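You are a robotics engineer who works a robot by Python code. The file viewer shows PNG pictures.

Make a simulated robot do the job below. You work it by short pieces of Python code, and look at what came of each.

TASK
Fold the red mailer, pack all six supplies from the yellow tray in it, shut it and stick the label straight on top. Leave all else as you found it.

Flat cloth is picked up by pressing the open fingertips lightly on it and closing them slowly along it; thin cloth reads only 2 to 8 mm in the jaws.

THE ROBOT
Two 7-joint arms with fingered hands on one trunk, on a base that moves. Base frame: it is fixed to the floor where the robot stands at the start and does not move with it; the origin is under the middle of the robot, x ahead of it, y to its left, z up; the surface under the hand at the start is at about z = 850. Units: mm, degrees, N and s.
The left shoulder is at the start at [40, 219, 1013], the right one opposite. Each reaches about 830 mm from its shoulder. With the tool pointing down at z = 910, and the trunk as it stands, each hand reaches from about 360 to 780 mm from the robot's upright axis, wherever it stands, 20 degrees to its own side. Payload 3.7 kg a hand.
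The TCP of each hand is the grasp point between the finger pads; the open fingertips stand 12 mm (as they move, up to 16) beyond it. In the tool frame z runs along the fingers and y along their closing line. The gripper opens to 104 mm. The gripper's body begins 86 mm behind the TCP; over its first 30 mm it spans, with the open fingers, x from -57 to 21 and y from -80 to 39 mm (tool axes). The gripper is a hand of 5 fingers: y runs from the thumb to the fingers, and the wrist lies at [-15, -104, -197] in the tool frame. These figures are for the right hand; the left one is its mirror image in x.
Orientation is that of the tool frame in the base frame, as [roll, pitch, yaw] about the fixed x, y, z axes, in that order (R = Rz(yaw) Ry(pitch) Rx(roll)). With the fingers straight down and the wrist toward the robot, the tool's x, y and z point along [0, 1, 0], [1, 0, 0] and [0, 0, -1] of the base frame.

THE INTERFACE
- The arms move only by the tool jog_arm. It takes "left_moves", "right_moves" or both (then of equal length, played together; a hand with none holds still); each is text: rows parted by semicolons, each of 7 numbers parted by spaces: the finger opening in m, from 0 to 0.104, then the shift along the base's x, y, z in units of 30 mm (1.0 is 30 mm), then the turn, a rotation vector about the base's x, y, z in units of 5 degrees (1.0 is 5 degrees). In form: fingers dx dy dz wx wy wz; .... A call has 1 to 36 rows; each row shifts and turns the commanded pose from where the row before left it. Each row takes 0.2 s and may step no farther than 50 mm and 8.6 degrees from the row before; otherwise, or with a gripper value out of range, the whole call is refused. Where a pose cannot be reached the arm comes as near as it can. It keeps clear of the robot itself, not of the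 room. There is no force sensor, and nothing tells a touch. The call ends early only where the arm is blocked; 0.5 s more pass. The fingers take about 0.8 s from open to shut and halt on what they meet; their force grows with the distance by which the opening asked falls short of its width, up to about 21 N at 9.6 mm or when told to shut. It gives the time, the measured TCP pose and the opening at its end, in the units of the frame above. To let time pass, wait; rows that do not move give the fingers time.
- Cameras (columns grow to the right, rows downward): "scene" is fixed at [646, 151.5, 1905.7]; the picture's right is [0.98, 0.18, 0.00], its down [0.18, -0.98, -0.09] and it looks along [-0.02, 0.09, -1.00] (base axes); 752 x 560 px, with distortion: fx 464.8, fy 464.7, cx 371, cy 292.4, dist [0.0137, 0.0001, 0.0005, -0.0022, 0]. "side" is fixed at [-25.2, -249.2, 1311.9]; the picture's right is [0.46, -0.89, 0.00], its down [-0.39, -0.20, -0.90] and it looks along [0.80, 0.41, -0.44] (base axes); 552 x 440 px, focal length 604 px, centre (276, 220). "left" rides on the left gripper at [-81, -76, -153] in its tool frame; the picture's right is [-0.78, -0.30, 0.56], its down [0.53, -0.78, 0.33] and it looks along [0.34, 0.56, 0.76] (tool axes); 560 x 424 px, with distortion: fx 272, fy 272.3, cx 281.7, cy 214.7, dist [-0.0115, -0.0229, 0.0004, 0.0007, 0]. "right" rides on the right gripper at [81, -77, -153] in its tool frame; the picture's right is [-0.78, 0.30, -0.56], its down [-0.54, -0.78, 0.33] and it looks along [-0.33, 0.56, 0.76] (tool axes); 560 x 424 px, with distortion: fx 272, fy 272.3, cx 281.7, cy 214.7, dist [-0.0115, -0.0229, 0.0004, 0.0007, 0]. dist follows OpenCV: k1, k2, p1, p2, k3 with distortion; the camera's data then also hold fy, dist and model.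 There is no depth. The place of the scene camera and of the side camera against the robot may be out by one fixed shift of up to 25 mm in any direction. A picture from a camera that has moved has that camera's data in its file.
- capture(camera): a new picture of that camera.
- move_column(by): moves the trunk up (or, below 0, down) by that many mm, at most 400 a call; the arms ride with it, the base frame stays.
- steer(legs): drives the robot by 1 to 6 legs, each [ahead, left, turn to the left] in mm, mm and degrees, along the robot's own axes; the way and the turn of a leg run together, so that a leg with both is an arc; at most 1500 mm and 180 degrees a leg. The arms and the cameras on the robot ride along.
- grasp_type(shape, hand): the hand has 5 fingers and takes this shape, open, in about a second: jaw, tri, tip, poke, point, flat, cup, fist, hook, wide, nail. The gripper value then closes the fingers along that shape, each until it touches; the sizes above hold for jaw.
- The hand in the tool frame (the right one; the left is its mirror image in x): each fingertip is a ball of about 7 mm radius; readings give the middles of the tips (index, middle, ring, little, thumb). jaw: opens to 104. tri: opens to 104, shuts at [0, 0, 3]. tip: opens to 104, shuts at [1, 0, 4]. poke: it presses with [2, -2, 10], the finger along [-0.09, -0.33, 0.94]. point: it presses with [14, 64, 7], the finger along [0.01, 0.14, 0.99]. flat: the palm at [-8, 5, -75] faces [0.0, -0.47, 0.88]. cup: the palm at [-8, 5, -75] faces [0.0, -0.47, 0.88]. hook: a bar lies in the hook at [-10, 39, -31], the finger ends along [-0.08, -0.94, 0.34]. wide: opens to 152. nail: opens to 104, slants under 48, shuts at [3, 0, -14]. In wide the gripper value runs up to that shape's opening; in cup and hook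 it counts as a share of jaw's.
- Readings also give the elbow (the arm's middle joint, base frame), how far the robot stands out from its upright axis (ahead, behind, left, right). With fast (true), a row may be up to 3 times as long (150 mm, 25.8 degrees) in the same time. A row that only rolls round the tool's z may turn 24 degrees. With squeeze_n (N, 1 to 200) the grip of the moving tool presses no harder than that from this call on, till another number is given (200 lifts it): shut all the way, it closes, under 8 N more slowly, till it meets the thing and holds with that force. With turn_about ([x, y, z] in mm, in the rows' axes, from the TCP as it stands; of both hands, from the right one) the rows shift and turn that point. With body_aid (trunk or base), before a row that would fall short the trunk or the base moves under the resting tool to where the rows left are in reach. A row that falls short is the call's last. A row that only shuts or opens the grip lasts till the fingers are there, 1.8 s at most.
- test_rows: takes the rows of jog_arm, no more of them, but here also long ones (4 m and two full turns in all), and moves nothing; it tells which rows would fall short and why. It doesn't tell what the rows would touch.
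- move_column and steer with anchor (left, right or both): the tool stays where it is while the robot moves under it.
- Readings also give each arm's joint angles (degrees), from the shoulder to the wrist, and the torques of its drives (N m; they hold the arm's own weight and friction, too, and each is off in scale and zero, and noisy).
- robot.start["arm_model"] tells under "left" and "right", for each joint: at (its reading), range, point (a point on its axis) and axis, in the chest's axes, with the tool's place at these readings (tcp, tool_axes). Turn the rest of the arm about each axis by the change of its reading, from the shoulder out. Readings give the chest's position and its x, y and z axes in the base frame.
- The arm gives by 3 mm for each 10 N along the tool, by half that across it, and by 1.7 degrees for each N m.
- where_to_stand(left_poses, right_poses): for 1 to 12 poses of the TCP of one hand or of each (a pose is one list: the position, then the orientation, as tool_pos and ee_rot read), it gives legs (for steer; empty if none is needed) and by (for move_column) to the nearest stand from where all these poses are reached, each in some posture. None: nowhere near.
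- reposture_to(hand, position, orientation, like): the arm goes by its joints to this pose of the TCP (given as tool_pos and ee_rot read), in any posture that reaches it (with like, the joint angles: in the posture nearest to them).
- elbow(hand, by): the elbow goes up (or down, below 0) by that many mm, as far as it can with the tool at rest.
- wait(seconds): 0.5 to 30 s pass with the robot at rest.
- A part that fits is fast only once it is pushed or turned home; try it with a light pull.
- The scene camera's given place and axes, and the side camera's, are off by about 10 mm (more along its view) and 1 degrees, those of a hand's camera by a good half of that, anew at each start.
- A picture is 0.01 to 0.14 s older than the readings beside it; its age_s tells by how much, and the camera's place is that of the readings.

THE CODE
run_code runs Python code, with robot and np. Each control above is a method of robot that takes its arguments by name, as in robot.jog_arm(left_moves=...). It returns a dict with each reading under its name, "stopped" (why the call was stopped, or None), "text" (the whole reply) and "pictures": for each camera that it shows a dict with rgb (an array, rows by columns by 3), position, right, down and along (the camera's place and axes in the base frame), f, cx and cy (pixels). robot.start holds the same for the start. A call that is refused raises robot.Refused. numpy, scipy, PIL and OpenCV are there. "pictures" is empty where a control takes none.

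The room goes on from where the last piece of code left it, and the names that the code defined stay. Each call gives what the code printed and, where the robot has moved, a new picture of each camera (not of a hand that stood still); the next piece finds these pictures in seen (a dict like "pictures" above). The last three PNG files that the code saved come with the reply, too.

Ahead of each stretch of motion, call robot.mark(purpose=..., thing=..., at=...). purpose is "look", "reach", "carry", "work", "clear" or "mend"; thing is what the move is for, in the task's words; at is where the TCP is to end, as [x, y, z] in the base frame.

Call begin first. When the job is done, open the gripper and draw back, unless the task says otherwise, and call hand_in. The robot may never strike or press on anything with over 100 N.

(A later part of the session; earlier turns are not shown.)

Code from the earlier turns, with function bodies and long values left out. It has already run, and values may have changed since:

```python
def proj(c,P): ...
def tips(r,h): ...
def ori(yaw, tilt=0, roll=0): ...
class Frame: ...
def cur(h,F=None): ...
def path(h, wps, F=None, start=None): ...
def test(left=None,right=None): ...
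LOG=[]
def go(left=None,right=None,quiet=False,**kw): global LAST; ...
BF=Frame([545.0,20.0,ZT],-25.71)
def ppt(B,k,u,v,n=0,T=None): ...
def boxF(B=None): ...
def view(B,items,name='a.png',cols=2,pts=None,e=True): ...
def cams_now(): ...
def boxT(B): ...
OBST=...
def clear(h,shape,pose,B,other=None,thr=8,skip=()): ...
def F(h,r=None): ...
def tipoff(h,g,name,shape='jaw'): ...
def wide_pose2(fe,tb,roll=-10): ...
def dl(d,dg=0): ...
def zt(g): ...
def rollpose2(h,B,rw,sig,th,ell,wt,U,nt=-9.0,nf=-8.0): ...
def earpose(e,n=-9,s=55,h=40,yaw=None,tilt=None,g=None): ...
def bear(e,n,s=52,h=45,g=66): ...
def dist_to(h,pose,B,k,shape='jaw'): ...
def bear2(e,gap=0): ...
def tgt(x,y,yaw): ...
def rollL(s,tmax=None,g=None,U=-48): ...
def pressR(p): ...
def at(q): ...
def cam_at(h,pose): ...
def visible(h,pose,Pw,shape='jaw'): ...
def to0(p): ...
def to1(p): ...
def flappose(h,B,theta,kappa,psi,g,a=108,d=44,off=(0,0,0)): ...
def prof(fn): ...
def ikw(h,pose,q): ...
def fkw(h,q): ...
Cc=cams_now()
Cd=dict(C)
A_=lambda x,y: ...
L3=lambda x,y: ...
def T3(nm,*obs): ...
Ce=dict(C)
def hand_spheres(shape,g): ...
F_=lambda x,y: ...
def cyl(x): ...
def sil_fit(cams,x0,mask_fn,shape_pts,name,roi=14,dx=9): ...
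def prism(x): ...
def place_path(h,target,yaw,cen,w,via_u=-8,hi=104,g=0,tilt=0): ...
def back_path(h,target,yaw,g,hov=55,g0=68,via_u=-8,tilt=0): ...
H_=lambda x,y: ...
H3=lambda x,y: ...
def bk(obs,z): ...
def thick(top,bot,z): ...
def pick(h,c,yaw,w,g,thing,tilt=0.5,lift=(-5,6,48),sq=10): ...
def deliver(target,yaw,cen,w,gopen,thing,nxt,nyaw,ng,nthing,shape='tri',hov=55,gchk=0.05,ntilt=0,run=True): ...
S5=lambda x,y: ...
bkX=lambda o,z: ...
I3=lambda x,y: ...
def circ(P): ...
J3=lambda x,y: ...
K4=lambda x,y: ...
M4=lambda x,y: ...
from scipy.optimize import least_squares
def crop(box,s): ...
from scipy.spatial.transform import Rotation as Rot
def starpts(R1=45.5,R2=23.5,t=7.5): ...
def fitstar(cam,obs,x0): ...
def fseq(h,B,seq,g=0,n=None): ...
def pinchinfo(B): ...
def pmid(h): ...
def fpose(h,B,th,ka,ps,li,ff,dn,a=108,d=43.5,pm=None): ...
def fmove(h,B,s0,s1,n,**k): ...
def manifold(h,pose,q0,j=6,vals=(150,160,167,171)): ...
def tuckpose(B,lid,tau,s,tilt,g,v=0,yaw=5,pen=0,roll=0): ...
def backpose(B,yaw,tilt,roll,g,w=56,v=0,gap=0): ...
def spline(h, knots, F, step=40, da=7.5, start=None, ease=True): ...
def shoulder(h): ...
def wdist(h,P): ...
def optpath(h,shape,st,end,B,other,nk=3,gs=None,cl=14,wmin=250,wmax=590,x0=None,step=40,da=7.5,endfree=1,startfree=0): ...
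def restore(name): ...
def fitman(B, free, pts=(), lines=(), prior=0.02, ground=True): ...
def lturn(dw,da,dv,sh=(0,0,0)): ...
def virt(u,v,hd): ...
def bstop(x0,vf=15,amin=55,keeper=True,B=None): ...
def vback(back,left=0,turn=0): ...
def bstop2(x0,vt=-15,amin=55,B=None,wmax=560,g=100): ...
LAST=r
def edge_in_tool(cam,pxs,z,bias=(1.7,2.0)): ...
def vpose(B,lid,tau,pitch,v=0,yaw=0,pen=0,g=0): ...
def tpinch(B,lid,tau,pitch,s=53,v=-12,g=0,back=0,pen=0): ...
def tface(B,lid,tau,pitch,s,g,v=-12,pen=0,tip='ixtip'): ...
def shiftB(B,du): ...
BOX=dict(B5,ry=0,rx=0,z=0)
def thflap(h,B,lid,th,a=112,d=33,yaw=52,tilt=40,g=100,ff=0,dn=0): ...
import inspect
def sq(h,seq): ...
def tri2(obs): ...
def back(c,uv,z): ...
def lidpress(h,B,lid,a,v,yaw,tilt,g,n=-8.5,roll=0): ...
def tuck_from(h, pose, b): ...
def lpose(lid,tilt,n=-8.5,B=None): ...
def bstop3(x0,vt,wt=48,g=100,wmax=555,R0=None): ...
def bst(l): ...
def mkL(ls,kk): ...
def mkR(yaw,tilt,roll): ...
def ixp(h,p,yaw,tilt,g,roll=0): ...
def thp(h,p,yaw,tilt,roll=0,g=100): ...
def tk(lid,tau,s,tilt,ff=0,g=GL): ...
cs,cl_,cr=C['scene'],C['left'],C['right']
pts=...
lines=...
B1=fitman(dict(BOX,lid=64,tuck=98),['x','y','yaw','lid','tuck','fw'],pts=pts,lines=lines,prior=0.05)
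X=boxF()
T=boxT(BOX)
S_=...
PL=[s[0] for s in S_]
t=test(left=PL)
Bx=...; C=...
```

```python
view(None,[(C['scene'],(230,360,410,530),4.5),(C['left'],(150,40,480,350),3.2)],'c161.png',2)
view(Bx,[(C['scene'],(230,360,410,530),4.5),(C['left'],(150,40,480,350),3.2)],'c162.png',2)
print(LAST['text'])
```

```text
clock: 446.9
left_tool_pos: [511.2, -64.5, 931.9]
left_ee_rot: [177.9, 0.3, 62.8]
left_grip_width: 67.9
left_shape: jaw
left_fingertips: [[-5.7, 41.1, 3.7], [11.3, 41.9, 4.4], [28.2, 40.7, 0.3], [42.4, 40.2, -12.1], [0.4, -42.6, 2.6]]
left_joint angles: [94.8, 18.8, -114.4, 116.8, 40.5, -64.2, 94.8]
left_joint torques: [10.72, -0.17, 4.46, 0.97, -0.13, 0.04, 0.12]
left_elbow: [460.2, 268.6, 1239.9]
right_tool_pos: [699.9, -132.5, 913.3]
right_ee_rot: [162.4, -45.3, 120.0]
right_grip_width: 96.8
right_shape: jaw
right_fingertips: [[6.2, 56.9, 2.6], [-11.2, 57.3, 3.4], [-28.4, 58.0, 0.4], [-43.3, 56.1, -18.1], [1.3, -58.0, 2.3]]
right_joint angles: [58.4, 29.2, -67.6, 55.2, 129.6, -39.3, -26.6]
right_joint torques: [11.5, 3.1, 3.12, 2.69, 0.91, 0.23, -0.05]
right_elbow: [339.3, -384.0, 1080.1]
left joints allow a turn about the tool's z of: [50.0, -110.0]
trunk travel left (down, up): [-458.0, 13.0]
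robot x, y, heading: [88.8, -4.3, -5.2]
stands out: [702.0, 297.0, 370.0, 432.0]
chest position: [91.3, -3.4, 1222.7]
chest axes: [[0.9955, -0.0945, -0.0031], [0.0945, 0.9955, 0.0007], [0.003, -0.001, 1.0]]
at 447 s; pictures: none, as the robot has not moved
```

View /workdir/runs/start0/c161.png

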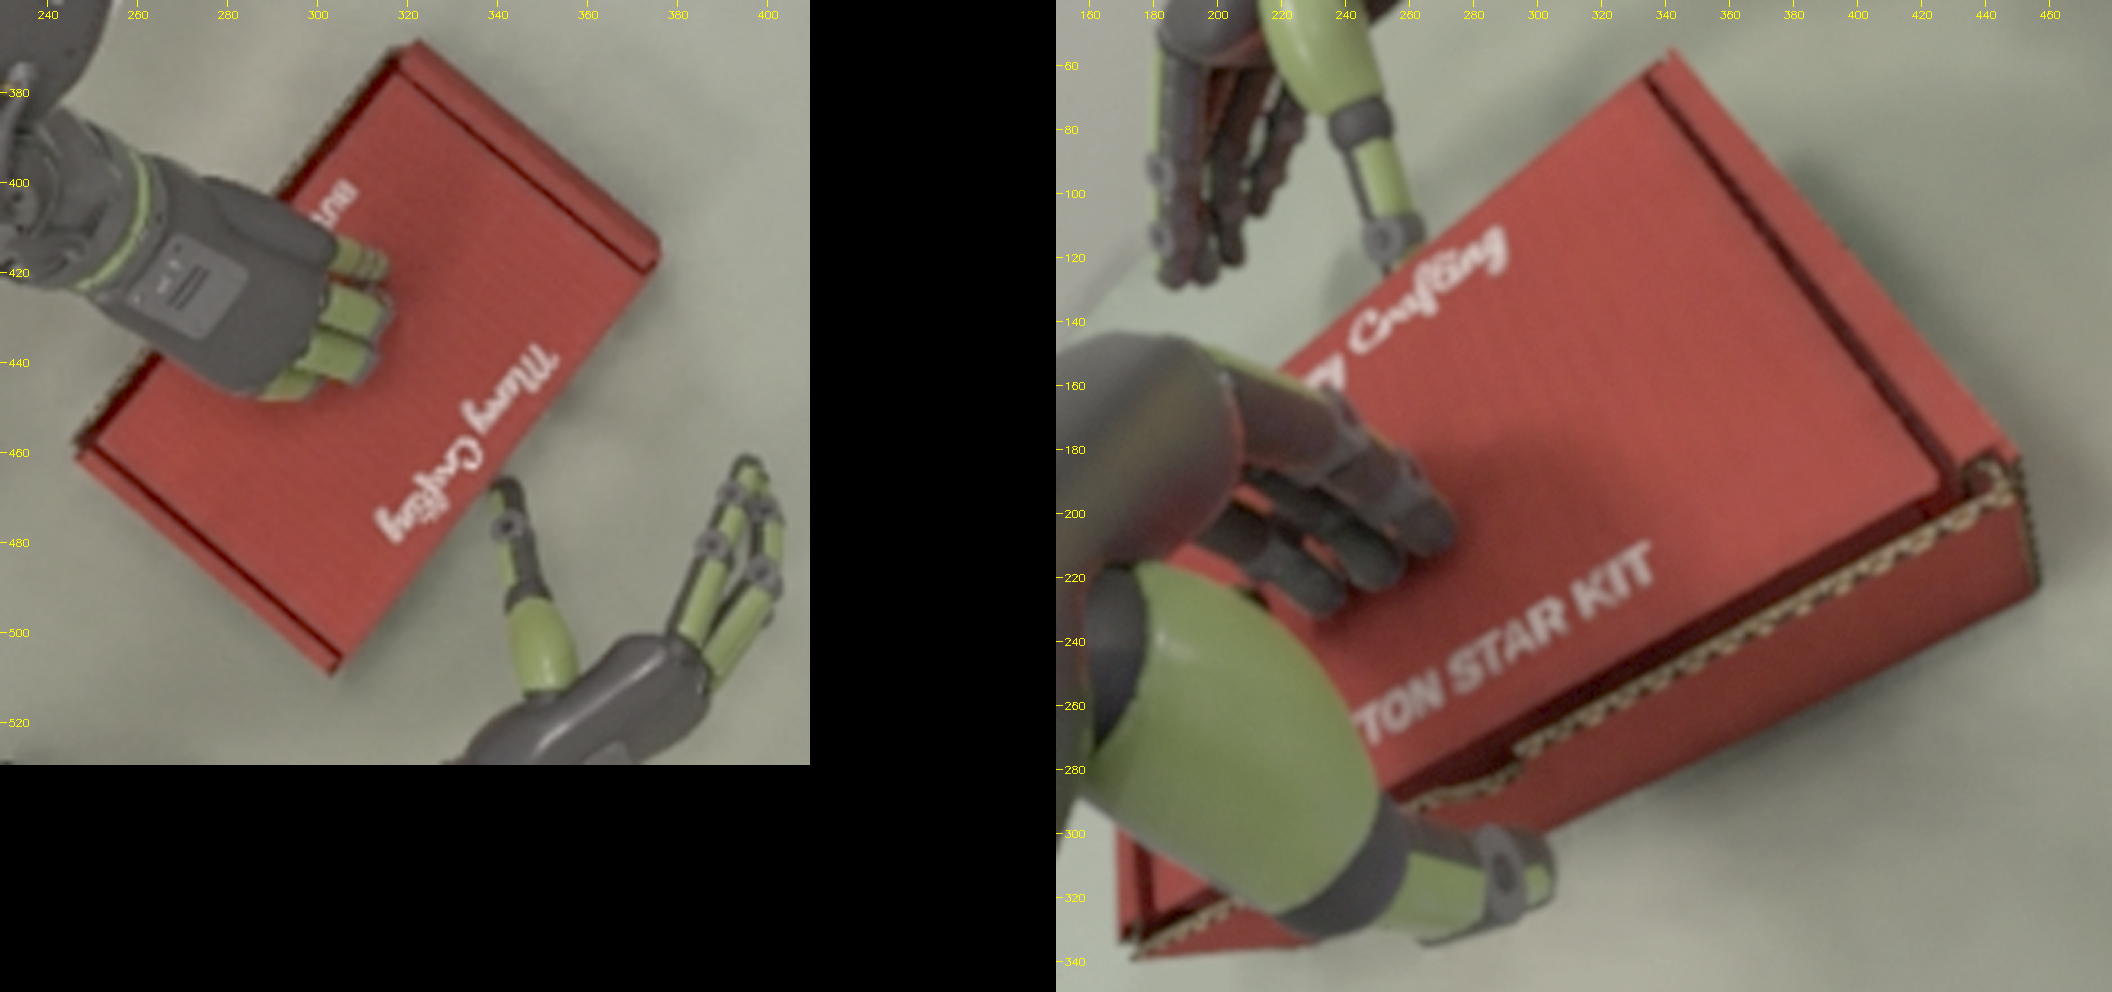

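View /workdir/runs/start0/c162.png

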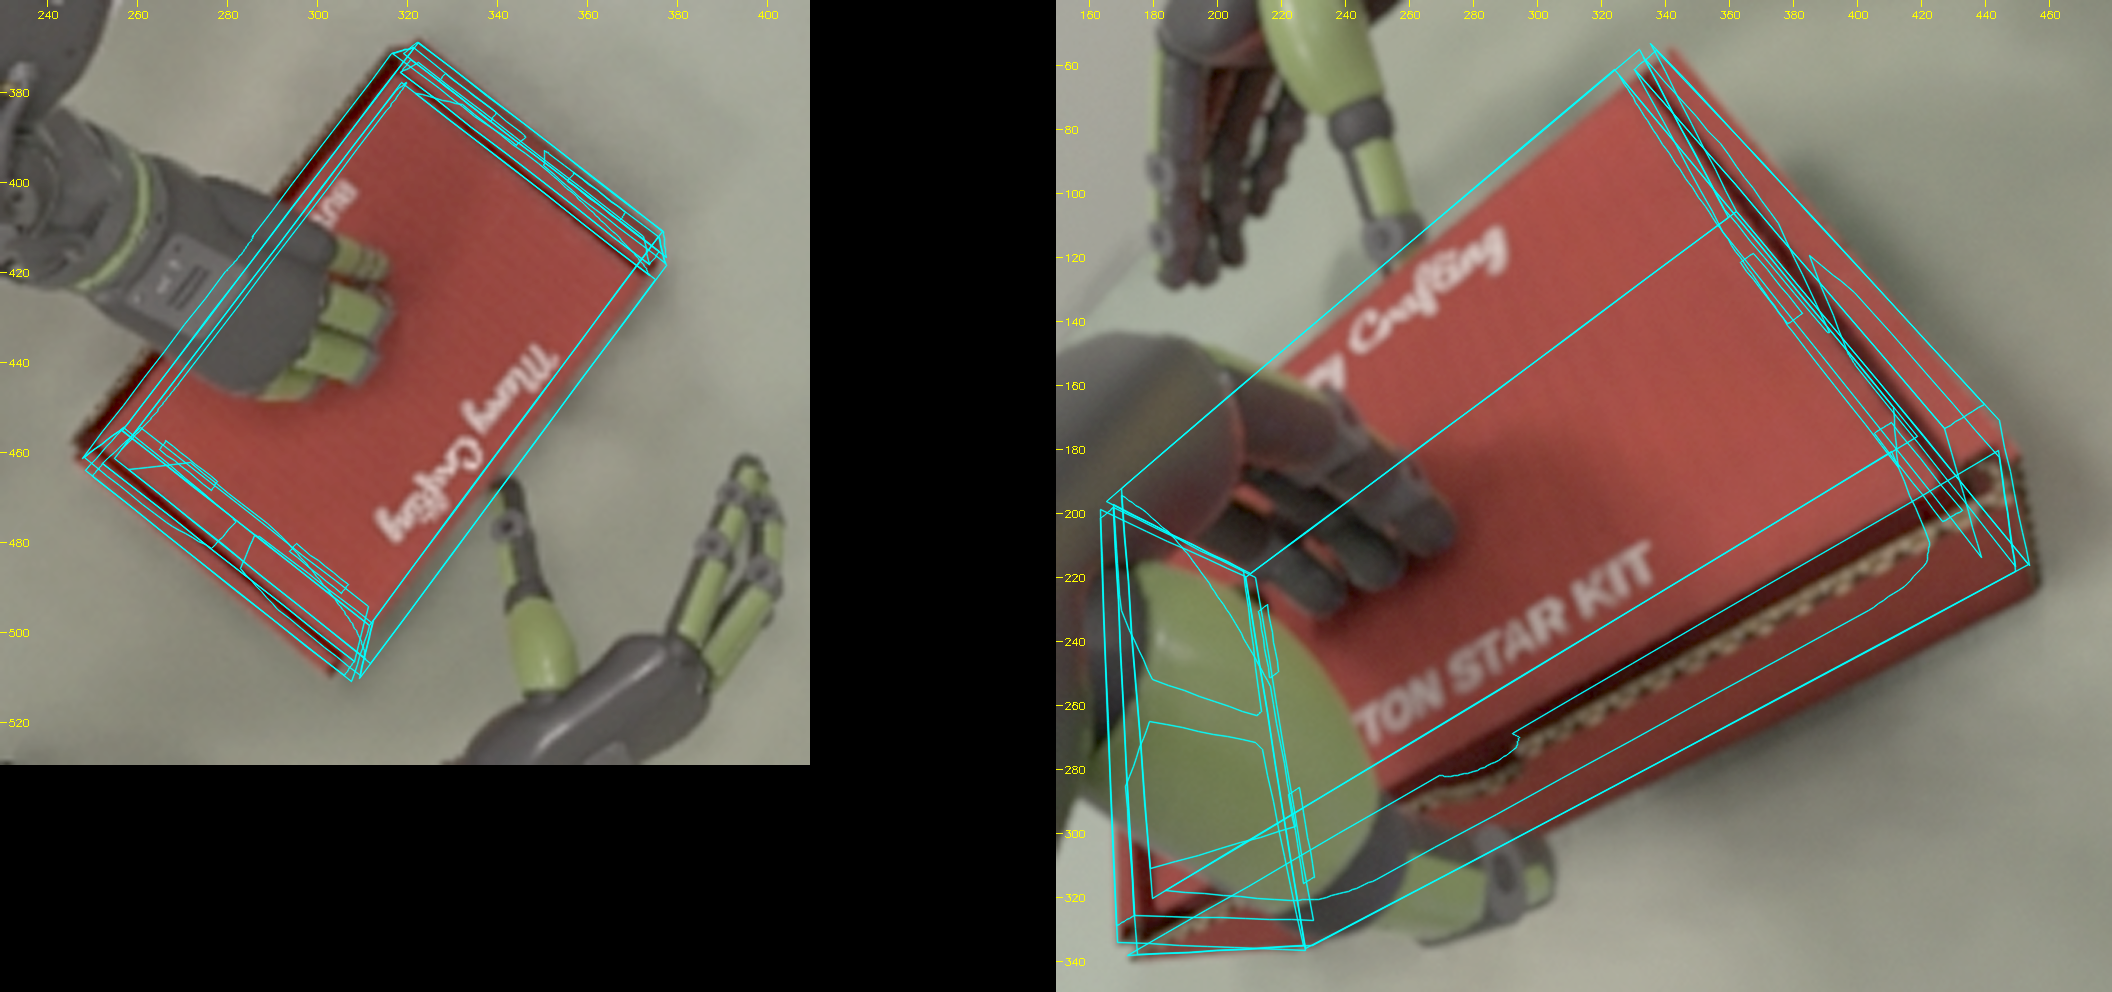

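```python
ALL=[]
def addc(tag,d):
    if isinstance(d,dict):
        for k,c in d.items():
            if isinstance(c,dict) and 'rgb' in c and 'position' in c: ALL.append((tag,k,c))
for i,r in enumerate(LOG): addc('LOG%d'%i,r.get('pictures'))
for n,v in list(globals().items()):
    if isinstance(v,dict) and n not in('LAST','r'): addc(n,v)
addc('start',robot.start.get('pictures'))
print(len(ALL),len(LOG))
Lc=BF.w([70,-414,74]); out=[]
for tag,k,c in ALL:
    try: uv=proj(c,Lc)
    except Exception: continue
    H,W=c['rgb'].shape[:2]
    if np.all(np.isfinite(uv)) and 20<uv[0]<W-20 and 20<uv[1]<H-20 and (Lc-np.array(c['position']))@np.array(c['along'])>0:
        out.append((round(np.linalg.norm(Lc-c['position'])),tag,k,BF.l(c['position']).round().tolist(),uv.round().tolist(),c))
out.sort(key=lambda x:x[0])
for o_ in out[:30]: print(o_[:5])
LV=out
```

```text
94 152
(334, 'Ca', 'right', [-79.0, -238.0, 315.0], [290.0, 201.0])
(334, 'Cb', 'right', [-78.0, -238.0, 315.0], [290.0, 201.0])
(335, 'Cc', 'right', [-79.0, -237.0, 316.0], [290.0, 201.0])
(677, 'Cb', 'left', [-114.0, 203.0, 282.0], [373.0, 43.0])
at 447 s; pictures: none, as the robot has not moved
```

```python
print([(t,k) for t,k,c in ALL])
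view(None,[(LV[0][5],None,1.7),(LV[0][5],(220,130,380,290),5.5)],'c163.png',2)
view(None,[(C['scene'],(150,490,330,560),8)],'c164.png',1)
import os; print(sorted(os.listdir('/workdir/runs/start0'))[:40], len(os.listdir('/workdir/runs/start0')))
```

```text
[('seen', 'scene'), ('seen', 'right'), ('seen', 'left'), ('seen', 'side'), ('P0', 'scene'), ('P0', 'right'), ('P0', 'left'), ('P0', 'side'), ('C0', 'scene'), ('C0', 'side'), ('C0', 'left'), ('C0', 'right'), ('TC', 'left'), ('TC', 'right'), ('C', 'scene'), ('C', 'side'), ('C', 'left'), ('C', 'right'), ('Cpk', 'scene'), ('Cpk', 'side'), ('Cpk', 'left'), ('Cpk', 'right'), ('Cpk2', 'scene'), ('Cpk2', 'side'), ('Cpk2', 'left'), ('Cpk2', 'right'), ('first', 'scene'), ('first', 'right'), ('first', 'left'), ('first', 'side'), ('Cs_prev', 'scene'), ('Cs_prev', 'side'), ('Cs_prev', 'left'), ('Cs_prev', 'right'), ('Ca', 'scene'), ('Ca', 'side'), ('Ca', 'left'), ('Ca', 'right'), ('Cb', 'scene'), ('Cb', 'side'), ('Cb', 'left'), ('Cb', 'right'), ('Cc', 'scene'), ('Cc', 'side'), ('Cc', 'left'), ('Cc', 'right'), ('Cd', 'scene'), ('Cd', 'side'), ('Cd', 'left'), ('Cd', 'right'), ('Ce', 'scene'), ('Ce', 'side'), ('Ce', 'left'), ('Ce', 'right'), ('Cf', 'scene'), ('Cf', 'side'), ('Cf', 'left'), ('Cf', 'right'), ('Cg', 'scene'), ('Cg', 'side'), ('Cg', 'left'), ('Cg', 'right'), ('Ch', 'scene'), ('Ch', 'side'), ('Ch', 'left'), ('Ch', 'right'), ('Ci', 'scene'), ('Ci', 'side'), ('Ci', 'left'), ('Ci', 'right'), ('Cj', 'scene'), ('Cj', 'side'), ('Cj', 'left'), ('Cj', 'right'), ('Ck', 'scene'), ('Ck', 'side'), ('Ck', 'left'), ('Ck', 'right'), ('Cl', 'scene'), ('Cl', 'side'), ('Cl', 'left'), ('Cl', 'right'), ('Cm', 'scene'), ('Cm', 'side'), ('Cm', 'left'), ('Cm', 'right'), ('Cn', 'scene'), ('Cn', 'side'), ('Cn', 'left'), ('Cn', 'right'), ('start',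 'scene'), ('start', 'right'), ('start', 'left'), ('start', 'side')]
['.link', '.mark', '.new', '.shown', 'a.png', 'b.png', 'c.png', 'c1.png', 'c10.png', 'c100.png', 'c101.png', 'c102.png', 'c103.png', 'c104.png', 'c105.png', 'c106.png', 'c107.png', 'c108.png', 'c109.png', 'c11.png', 'c110.png', 'c111.png', 'c112.png', 'c113.png', 'c114.png', 'c115.png', 'c116.png', 'c117.png', 'c118.png', 'c119.png', 'c12.png', 'c120.png', 'c121.png', 'c122.png', 'c123.png', 'c124.png', 'c125.png', 'c126.png', 'c127.png', 'c128.png'] 187
at 447 s; pictures: c163.png, c164.png
```

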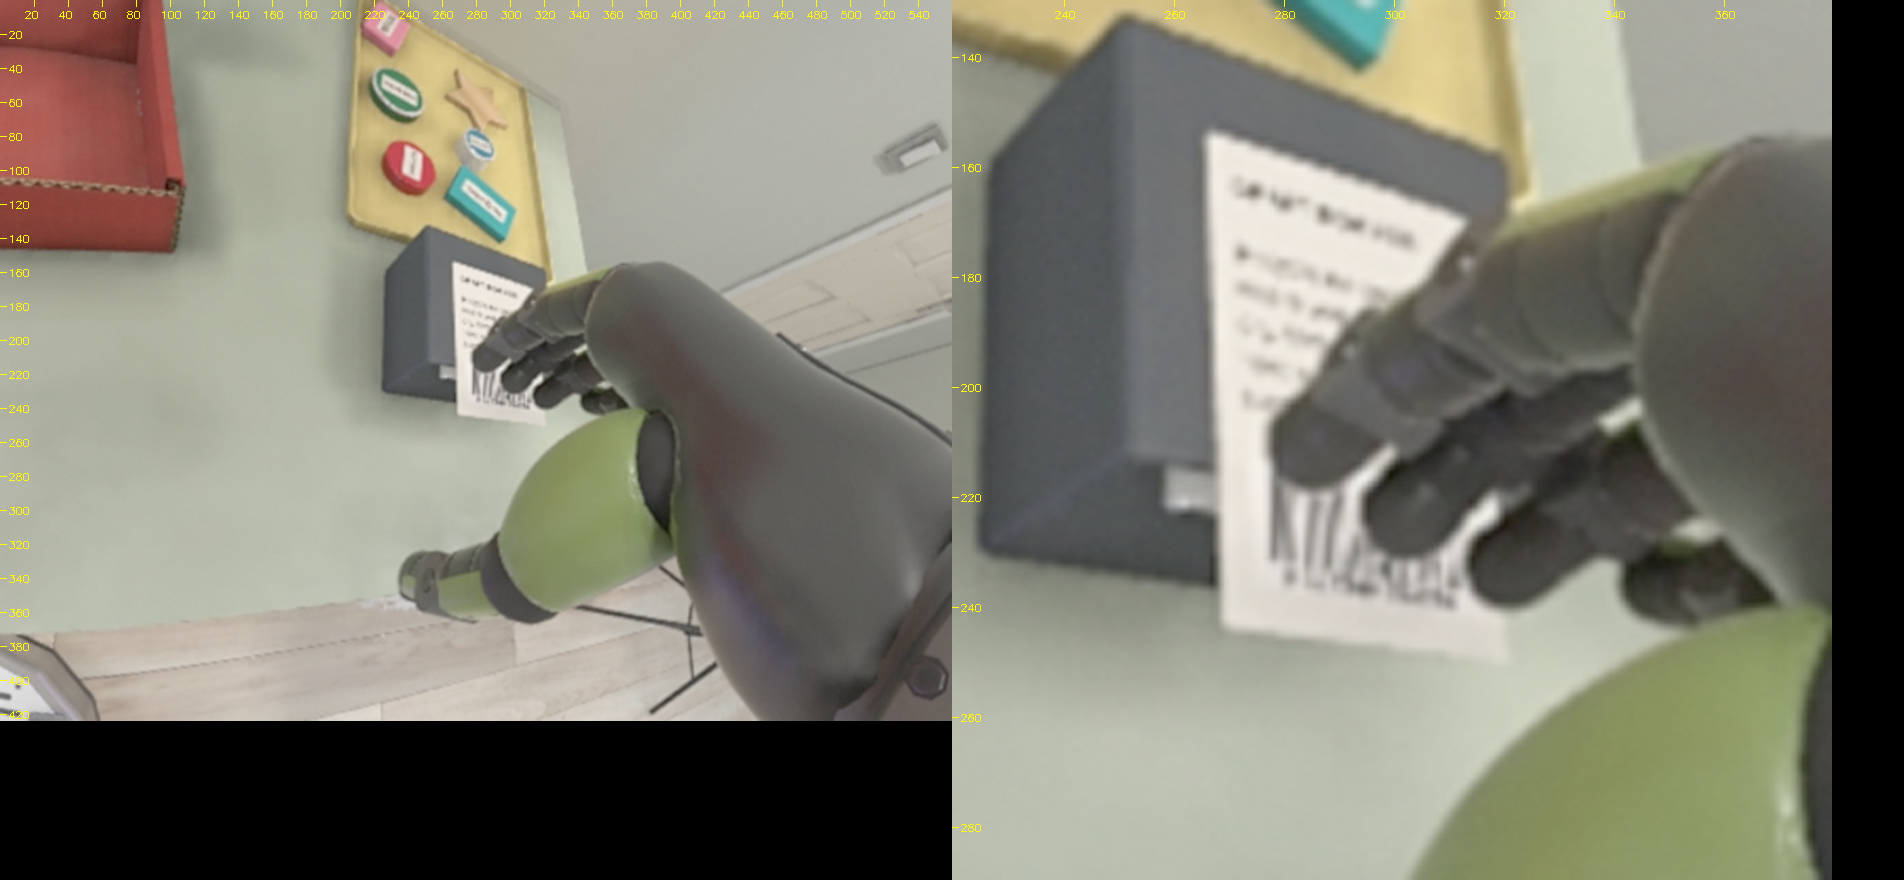

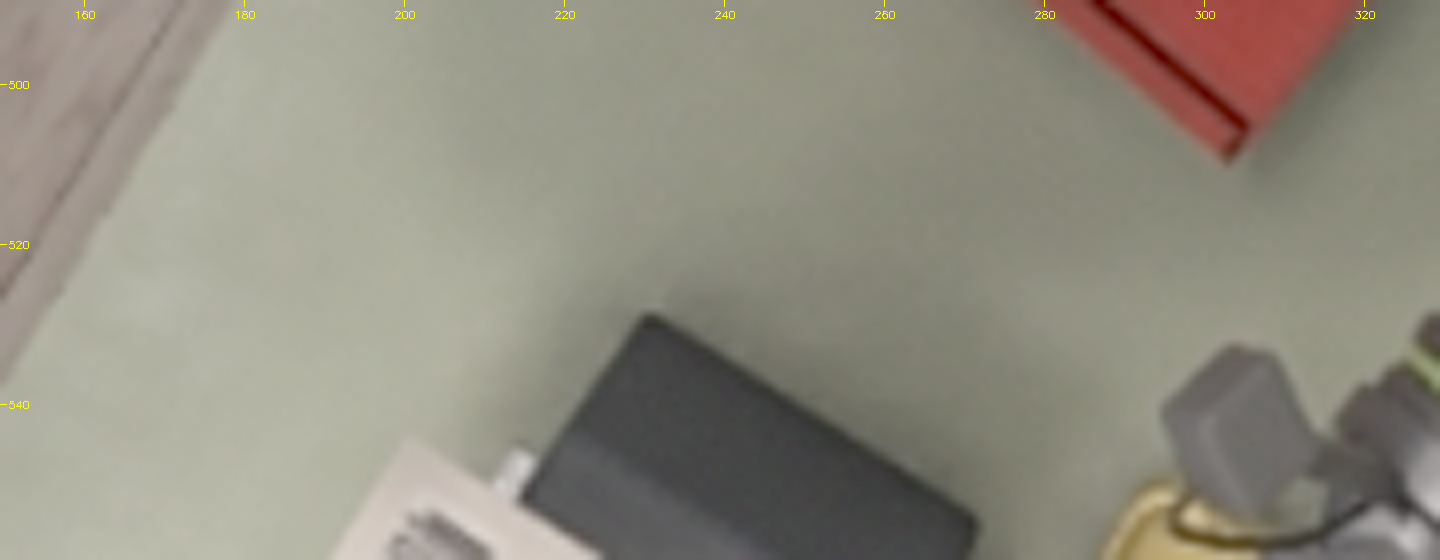

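```python
Kc=back(C['scene'],[(560,230)],950)[0]; out=[]
for tag,k,c in ALL:
    uv=proj(c,Kc); H,W=c['rgb'].shape[:2]
    if k in('left','right') and np.all(np.isfinite(uv)) and 0<uv[0]<W and 0<uv[1]<H and (Kc-np.array(c['position']))@np.array(c['along'])>0: out.append((round(np.linalg.norm(Kc-c['position'])),tag,k,uv.round().tolist(),c))
out.sort(key=lambda x:x[0]); print([o[:4] for o in out[:10]])
import cv2
from PIL import Image
im=C['scene']['rgb']; src=np.float32([[691,123],[585,326],[474,295],[557,141]])
Hm=cv2.getPerspectiveTransform(src,np.float32([[0,0],[1500,0],[1500,1000],[0,1000]]))
acc=np.mean([c['rgb'].astype(np.float32) for t,k,c in ALL if k=='scene' and t in('C','seen','Cm','Cn','Cl','Ck')],0)
Image.fromarray(np.clip(cv2.warpPerspective(acc,Hm,(1500,1000),flags=cv2.INTER_CUBIC)*1.25,0,255).astype(np.uint8)).save('c165.png')
view(None,[(Cd['right'],None,1.6),(Ce['right'],None,1.6),(robot.start['pictures']['side'],None,1.6),(robot.start['pictures']['right'],None,1.6)],'c166.png',2)
```

```text
[(541, 'Cc', 'left', [15.0, 134.0]), (585, 'C0', 'left', [88.0, 125.0]), (585, 'Ce', 'left', [87.0, 125.0]), (585, 'Cf', 'left', [87.0, 125.0]), (585, 'Ch', 'left', [86.0, 124.0]), (585, 'Ck', 'left', [87.0, 124.0]), (585, 'Cn', 'left', [86.0, 124.0]), (586, 'Cd', 'left', [86.0, 125.0]), (586, 'Ci', 'left', [87.0, 124.0]), (586, 'Cj', 'left', [87.0, 124.0])]
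at 447 s; pictures: c165.png, c166.png
```

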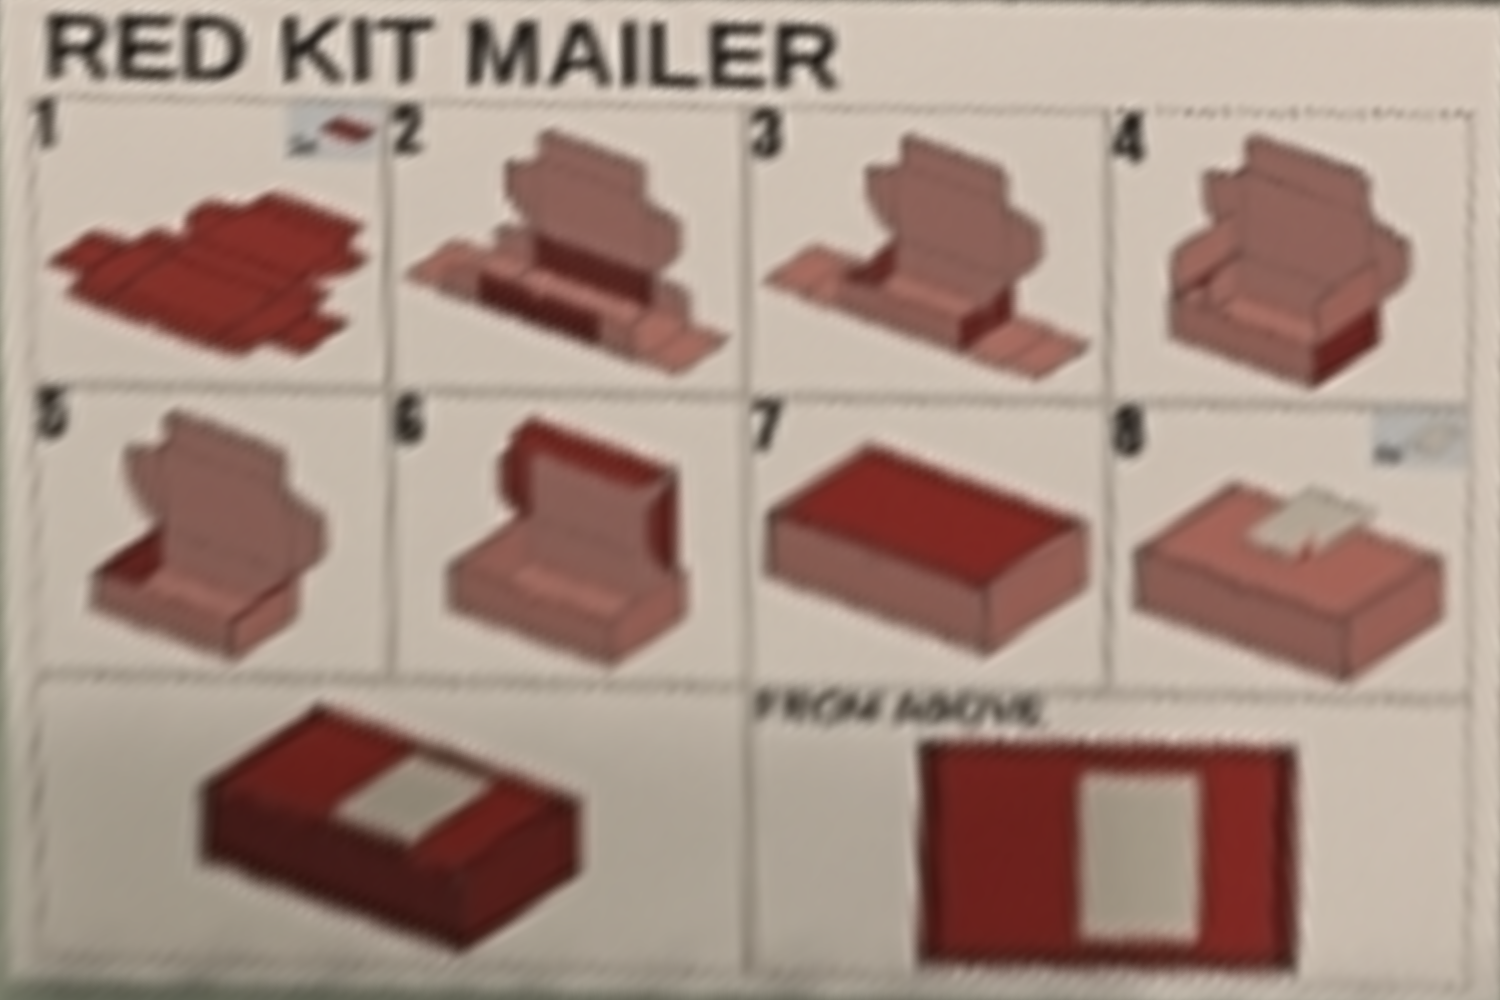

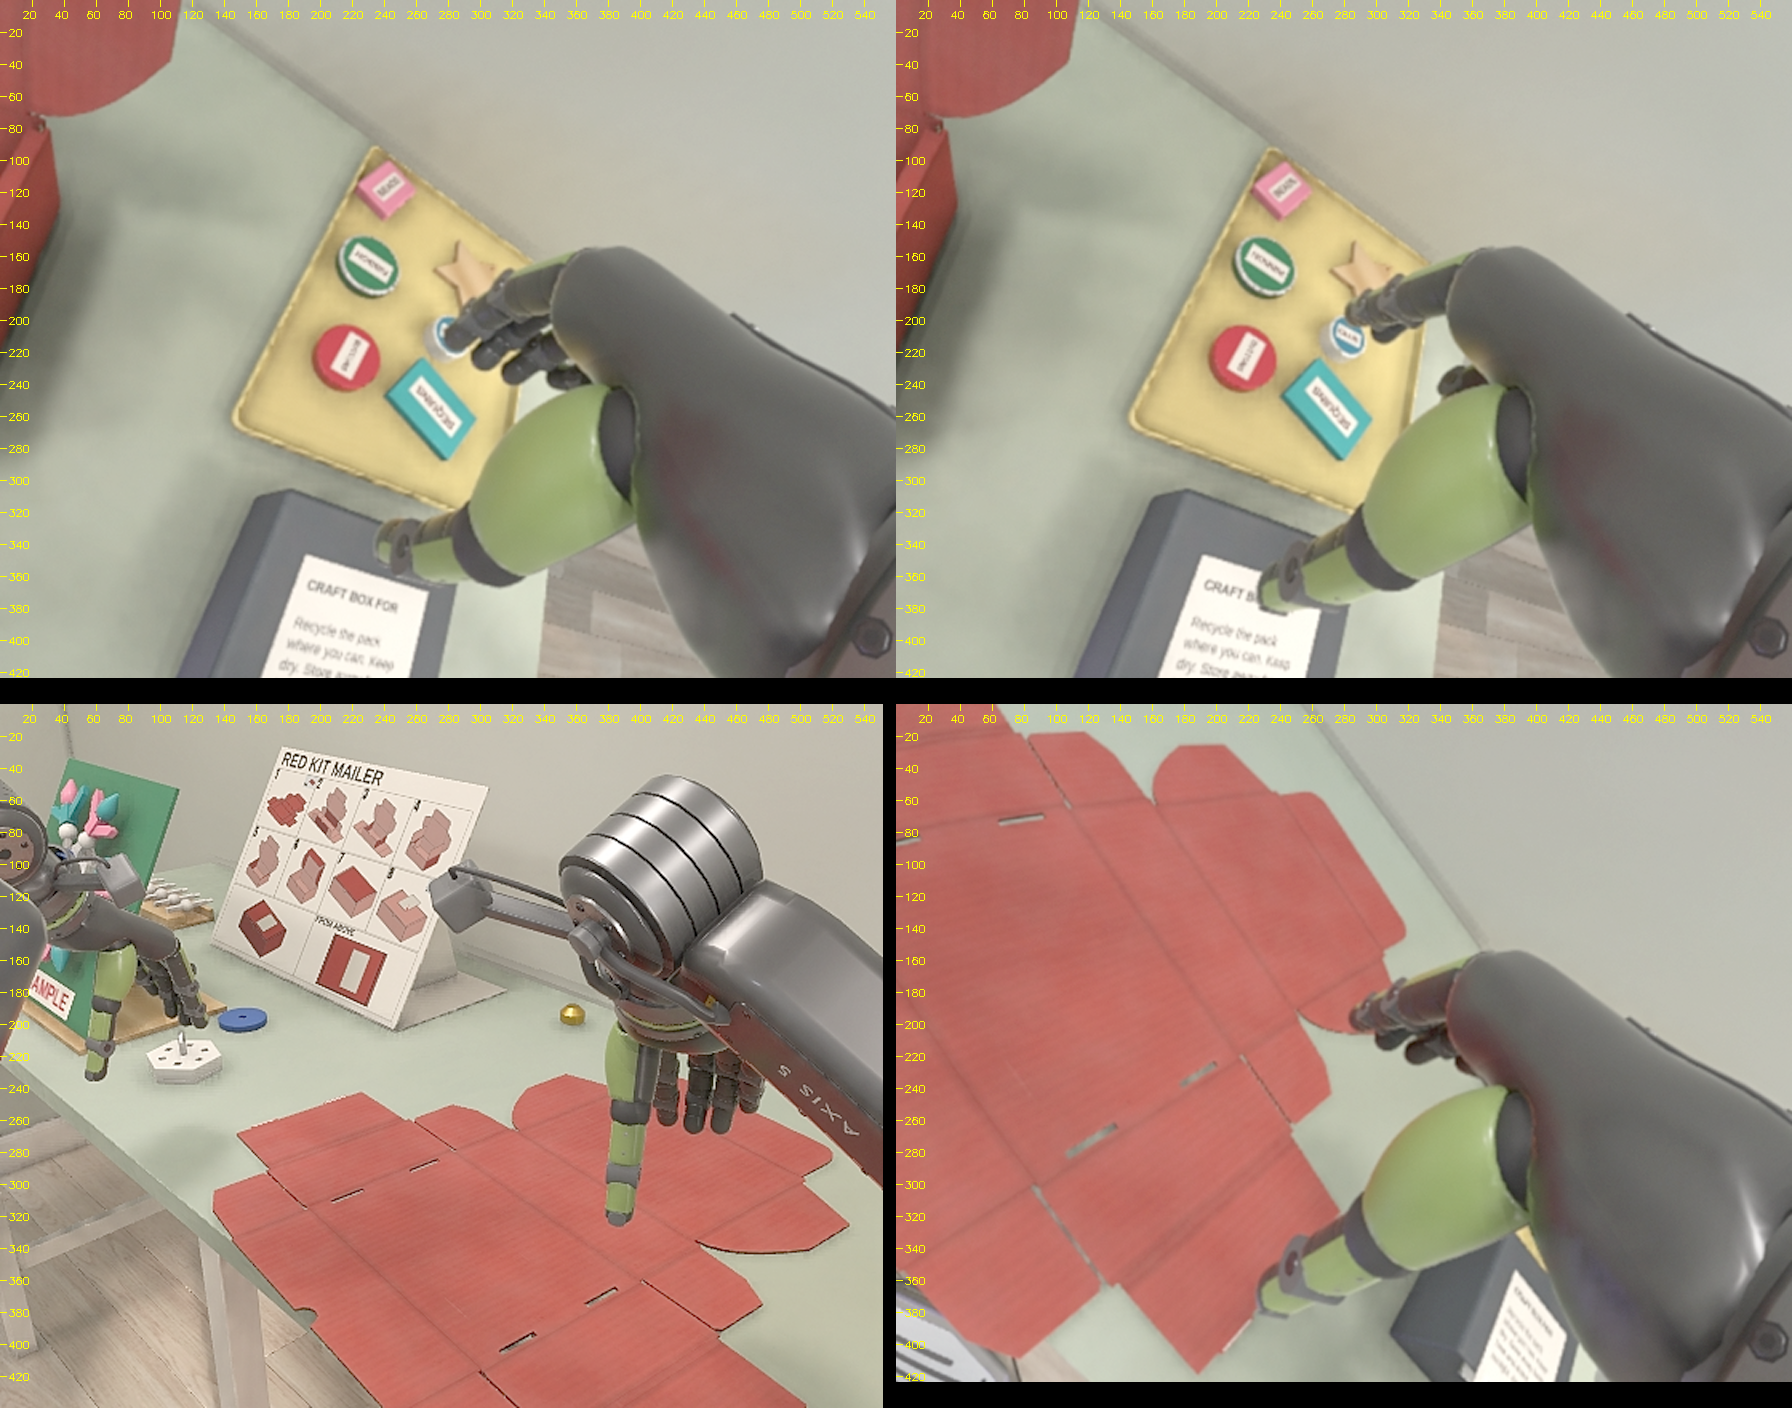

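```python
def labc(L):  # corners far-left, far-right, near-right, near-left in world
    a=np.radians(L['yaw']); e=np.array([np.cos(a),np.sin(a),0]); f=np.array([-np.sin(a),np.cos(a),0]); c=np.array([L['u'],L['v'],L['w']])
    return BF.w(np.array([c+e*L['l']/2+f*L['b']/2,c+e*L['l']/2-f*L['b']/2,c-e*L['l']/2-f*L['b']/2,c-e*L['l']/2+f*L['b']/2]))
def fitlab(L,free,obs,prior=0.02):
    x0=np.array([L[k] for k in free],float)
    def f(x):
        l=dict(L,**dict(zip(free,x))); Q=labc(l)
        return np.r_[(x-x0)*prior,np.concatenate([proj(c,Q[i])-q for c,i,q in obs])]
    s=least_squares(f,x0); sd=np.sqrt(np.diag(np.linalg.pinv(s.jac.T@s.jac))); l=dict(L,**dict(zip(free,map(float,s.x))))
    print({k:(round(l[k],1),round(float(e),1)) for k,e in zip(free,sd)},s.fun[len(free):].round(1)); return l
obsL=[(Cc['right'],0,(265.7,153.2)),(Cc['right'],1,(313.5,169)),(Cc['right'],2,(320.5,249.6)),(Cc['right'],3,(269,243.3)),(Cd['right'],0,(190,346.5)),(Cd['right'],1,(267.5,370)),(C['scene'],3,(200.5,544.3))]
LAB=fitlab(dict(u=70,v=-414,w=74,yaw=0,l=114,b=76),['u','v','w','yaw','l','b'],obsL)
print(BF.l(labc(LAB)).round())
for n,c,q in[('bar L front',C['scene'],(214.7,545)),('bar',Cc['right'],(258.5,221.5)),('box top front-left',Cc['right'],(251.5,212.5))]: print(n,BF.l(back(c,[q],850+LAB['w']-1)[0]).round())
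for sh in('jaw','tri','tip'):
    try:
        Sp_,nm_=hand_spheres(sh,0); print(sh,{n:s.round().tolist() for n,s in zip(nm_,Sp_)})
    except Exception as e: print(sh,e)
print(OBST)
```

```text
{'u': (70.7, 0.6), 'v': (-418.5, 1.1), 'w': (75.0, 1.6), 'yaw': (4.9, 0.4), 'l': (114.1, 0.9), 'b': (76.6, 1.1)} [-0.3 -0.  -1.  -0.1  0.6 -0.1 -0.2 -0.3  0.4  0.2  0.2  0.1 -0.4 -0.7]
[[ 124. -375.   75.]
 [ 131. -452.   75.]
 [  17. -462.   75.]
 [  11. -385.   75.]]
bar L front [  36. -371.   74.]
bar [  33. -372.   74.]
box top front-left [  41. -362.   74.]
jaw {'palm0': [-42.0, 6.0, -93.0, 15.0], 'palmtip': [-43.0, 14.0, -88.0, 15.0], 'wrist0': [-15.0, -96.0, -186.0, 35.0], 'wristtip': [-15.0, -104.0, -197.0, 36.0], 'wristm': [-15.0, -104.0, -197.0, 48.0], 'stalk0': [65.0, -85.0, -166.0, 9.0], 'stalktip': [75.0, -85.0, -165.0, 9.0], 'cam': [85.0, -81.0, -161.0, 24.0], 'ix0': [7.0, 37.0, -42.0, 10.0], 'ix1': [6.0, 27.0, -17.0, 9.0], 'ix2': [6.0, 12.0, -1.0, 8.0], 'ixtip': [6.0, 7.0, 4.0, 7.0], 'th0': [0.0, -39.0, -61.0, 12.0], 'th1': [0.0, -30.0, -26.0, 10.0], 'th2': [0.0, -13.0, -3.0, 8.0], 'thtip': [0.0, -8.0, 3.0, 8.0], 'mid0': [-10.0, 46.0, -41.0, 10.0], 'mid1': [-11.0, 32.0, -14.0, 9.0], 'mid2': [-11.0, 14.0, 0.0, 8.0], 'midtip': [-11.0, 7.0, 4.0, 7.0], 'ring0': [-27.0, 44.0, -45.0, 10.0], 'ring1': [-28.0, 32.0, -18.0, 9.0], 'ring2': [-28.0, 14.0, -4.0, 8.0], 'ringtip': [-28.0, 8.0, 0.0, 7.0], 'lit0': [-43.0, 32.0, -56.0, 10.0], 'lit1': [-43.0, 28.0, -33.0, 9.0], 'lit2': [-43.0, 18.0, -19.0, 8.0], 'littip': [-43.0, 12.0, -12.0, 7.0]}
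tri {'palm0': [-42.0, 6.0, -93.0, 15.0], 'palmtip': [-43.0, 14.0, -88.0, 15.0], 'wrist0': [-15.0, -96.0, -186.0, 35.0], 'wristtip': [-15.0, -104.0, -197.0, 36.0], 'wristm': [-15.0, -104.0, -197.0, 48.0], 'stalk0': [65.0, -85.0, -166.0, 9.0], 'stalktip': [75.0, -85.0, -165.0, 9.0], 'cam': [85.0, -81.0, -161.0, 24.0], 'ix0': [7.0, 37.0, -42.0, 10.0], 'ix1': [6.0, 27.0, -17.0, 9.0], 'ix2': [8.0, 12.0, -1.0, 8.0], 'ixtip': [8.0, 7.0, 4.0, 7.0], 'th0': [0.0, -39.0, -61.0, 12.0], 'th1': [0.0, -30.0, -26.0, 10.0], 'th2': [0.0, -13.0, -3.0, 8.0], 'thtip': [0.0, -8.0, 3.0, 8.0], 'mid0': [-10.0, 46.0, -41.0, 10.0], 'mid1': [-11.0, 32.0, -14.0, 9.0], 'mid2': [-8.0, 14.0, 0.0, 8.0], 'midtip': [-8.0, 7.0, 4.0, 7.0], 'ring0': [-26.0, 29.0, -45.0, 10.0], 'ring1': [-25.0, 11.0, -38.0, 9.0], 'ring2': [-25.0, -2.0, -46.0, 8.0], 'ringtip': [-25.0, -6.0, -54.0, 7.0], 'lit0': [-41.0, 21.0, -55.0, 10.0], 'lit1': [-39.0, 10.0, -48.0, 9.0], 'lit2': [-37.0, -4.0, -54.0, 8.0], 'littip': [-36.0, -8.0, -60.0, 7.0]}
tip {'palm0': [-42.0, 6.0, -93.0, 15.0], 'palmtip': [-43.0, 14.0, -88.0, 15.0], 'wrist0': [-15.0, -96.0, -186.0, 35.0], 'wristtip': [-15.0, -104.0, -197.0, 36.0], 'wristm': [-15.0, -104.0, -197.0, 48.0], 'stalk0': [65.0, -85.0, -166.0, 9.0], 'stalktip': [75.0, -85.0, -165.0, 9.0], 'cam': [85.0, -81.0, -161.0, 24.0], 'ix0': [7.0, 37.0, -42.0, 10.0], 'ix1': [6.0, 27.0, -17.0, 9.0], 'ix2': [2.0, 12.0, -1.0, 8.0], 'ixtip': [2.0, 7.0, 4.0, 7.0], 'th0': [0.0, -39.0, -61.0, 12.0], 'th1': [0.0, -30.0, -26.0, 10.0], 'th2': [0.0, -13.0, -3.0, 8.0], 'thtip': [0.0, -8.0, 3.0, 8.0], 'mid0': [-10.0, 34.0, -40.0, 10.0], 'mid1': [-10.0, 16.0, -31.0, 9.0], 'mid2': [-10.0, 2.0, -39.0, 8.0], 'midtip': [-10.0, -4.0, -47.0, 7.0], 'ring0': [-26.0, 29.0, -45.0, 10.0], 'ring1': [-25.0, 11.0, -38.0, 9.0], 'ring2':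 [-25.0, -2.0, -46.0, 8.0], 'ringtip': [-25.0, -6.0, -54.0, 7.0], 'lit0': [-41.0, 21.0, -55.0, 10.0], 'lit1': [-39.0, 10.0, -48.0, 9.0], 'lit2': [-37.0, -4.0, -54.0, 8.0], 'littip': [-36.0, -8.0, -60.0, 7.0]}
{'disp': (<Frame object at 0x7fbe1cb6b110>, (-95, 56), (-56, 56), 74), 'hex': (<Frame object at 0x7fbe1cb6b020>, (-42, 42), (-42, 42), 50), 'card': (<Frame object at 0x7fbe1cb659b0>, (-115, 100), (-215, 215), 260), 'sample': (<Frame object at 0x7fbe1cb65b70>, (-100, 100), (-150, 150), 260)}
at 447 s; pictures: none, as the robot has not moved
```

```python
BOX.update(x=72.5,y=-89.5,yaw=-3.5,lid=92,tuck=88); X=boxF()
def labF(L): return Frame(BF.w([L['u'],L['v'],0]),BF.a+L['yaw'])
def gpose(L,pitch=18,bite=9,backz=0,up=0,g=36,yaw=0):
    Fl=labF(L); R=Fl.R@ori(yaw,90-pitch)
    return (Fl.w([-L['l']/2+bite,0,L['w']+up])-backz*R[:,2],R,g/1000)
def ppose(pitch=18,up=0,g=0):
    R=X.R@ori(0,90-pitch); return (X.w([57,-20,74+up])-105*R[:,2],R,g/1000)
def ang(R): return Rot.from_matrix(R).as_euler('xyz',degrees=True)
for pitch in(18,28):
    Ps=[gpose(LAB,pitch,backz=45),gpose(LAB,pitch),gpose(LAB,pitch,backz=30,up=50),ppose(pitch,40),ppose(pitch),(ppose(pitch)[0]-40*ppose(pitch)[1][:,2],*ppose(pitch)[1:])]
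    print(pitch,wdist('right',Ps),[BF.l(p+R@np.array([-15,-104,-197])).round().tolist() for p,R,g in Ps])
    print(robot.where_to_stand(right_poses=[list(map(float,np.r_[p,ang(R)])) for p,R,g in Ps])['text'])
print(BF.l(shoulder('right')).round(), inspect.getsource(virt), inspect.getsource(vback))
```

```text
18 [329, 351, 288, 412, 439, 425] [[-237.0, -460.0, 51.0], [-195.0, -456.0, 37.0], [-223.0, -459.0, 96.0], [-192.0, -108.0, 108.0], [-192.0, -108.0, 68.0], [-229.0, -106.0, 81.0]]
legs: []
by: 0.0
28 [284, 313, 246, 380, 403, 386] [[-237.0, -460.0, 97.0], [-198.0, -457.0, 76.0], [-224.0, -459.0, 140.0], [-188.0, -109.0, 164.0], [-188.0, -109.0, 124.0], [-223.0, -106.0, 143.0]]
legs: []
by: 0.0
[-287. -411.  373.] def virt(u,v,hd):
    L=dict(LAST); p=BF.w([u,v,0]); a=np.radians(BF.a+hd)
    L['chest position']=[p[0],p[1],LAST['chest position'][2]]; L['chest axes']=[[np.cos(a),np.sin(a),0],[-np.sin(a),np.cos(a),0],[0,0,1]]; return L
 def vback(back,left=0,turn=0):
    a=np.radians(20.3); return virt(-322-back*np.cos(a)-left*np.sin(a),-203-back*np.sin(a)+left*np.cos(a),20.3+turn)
at 447 s; pictures: scene, side
```

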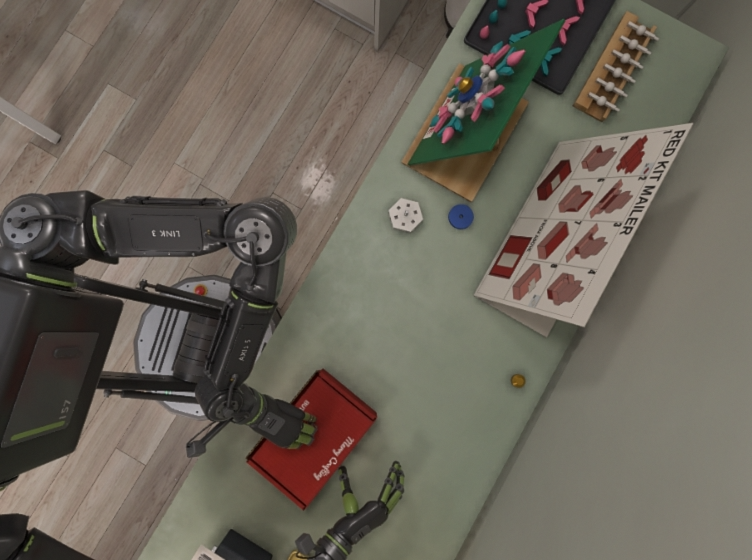

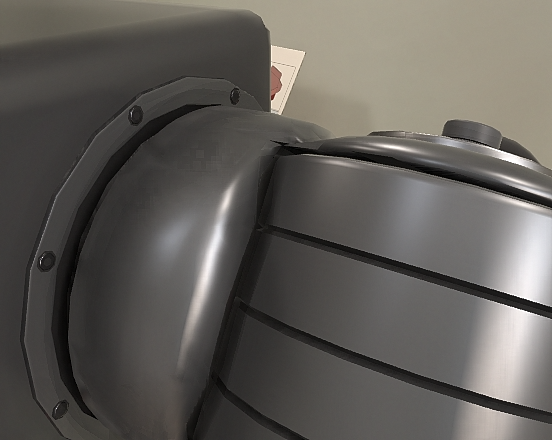

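```python
p0,R0_,g0=cur('left',X)
PL=path('left',[(p0+[0,0,3],None,None,3),(p0+[0,1,9],None,None,6),(p0+[3,4,22],None,None,14)],X)
robot.mark(purpose='clear',thing='lid of the mailer',at=PL[-1][0].tolist())
go(left=PL)
C=cams_now()
view(BOX,[(C['scene'],(230,360,410,530),4),(C['left'],(150,60,480,370),3.0)],'c167.png',2)
```

```text
t 448.2
left tcp [  9.6 -85.9 102. ] err [-0.6 -0.4 -0.9] [-0.1  0.  -0.2] g 65.8 q [  97.   20. -113.  117.   44.  -64.   92.]
right tcp [205.9 -70.3  63.3] err [ 3.1 -2.4  0.5] [0.5 0.  0.3] g 96.8 q [ 58.  29. -68.  55. 130. -39. -27.]
at 448 s; pictures: scene, left, side, c167.png
```

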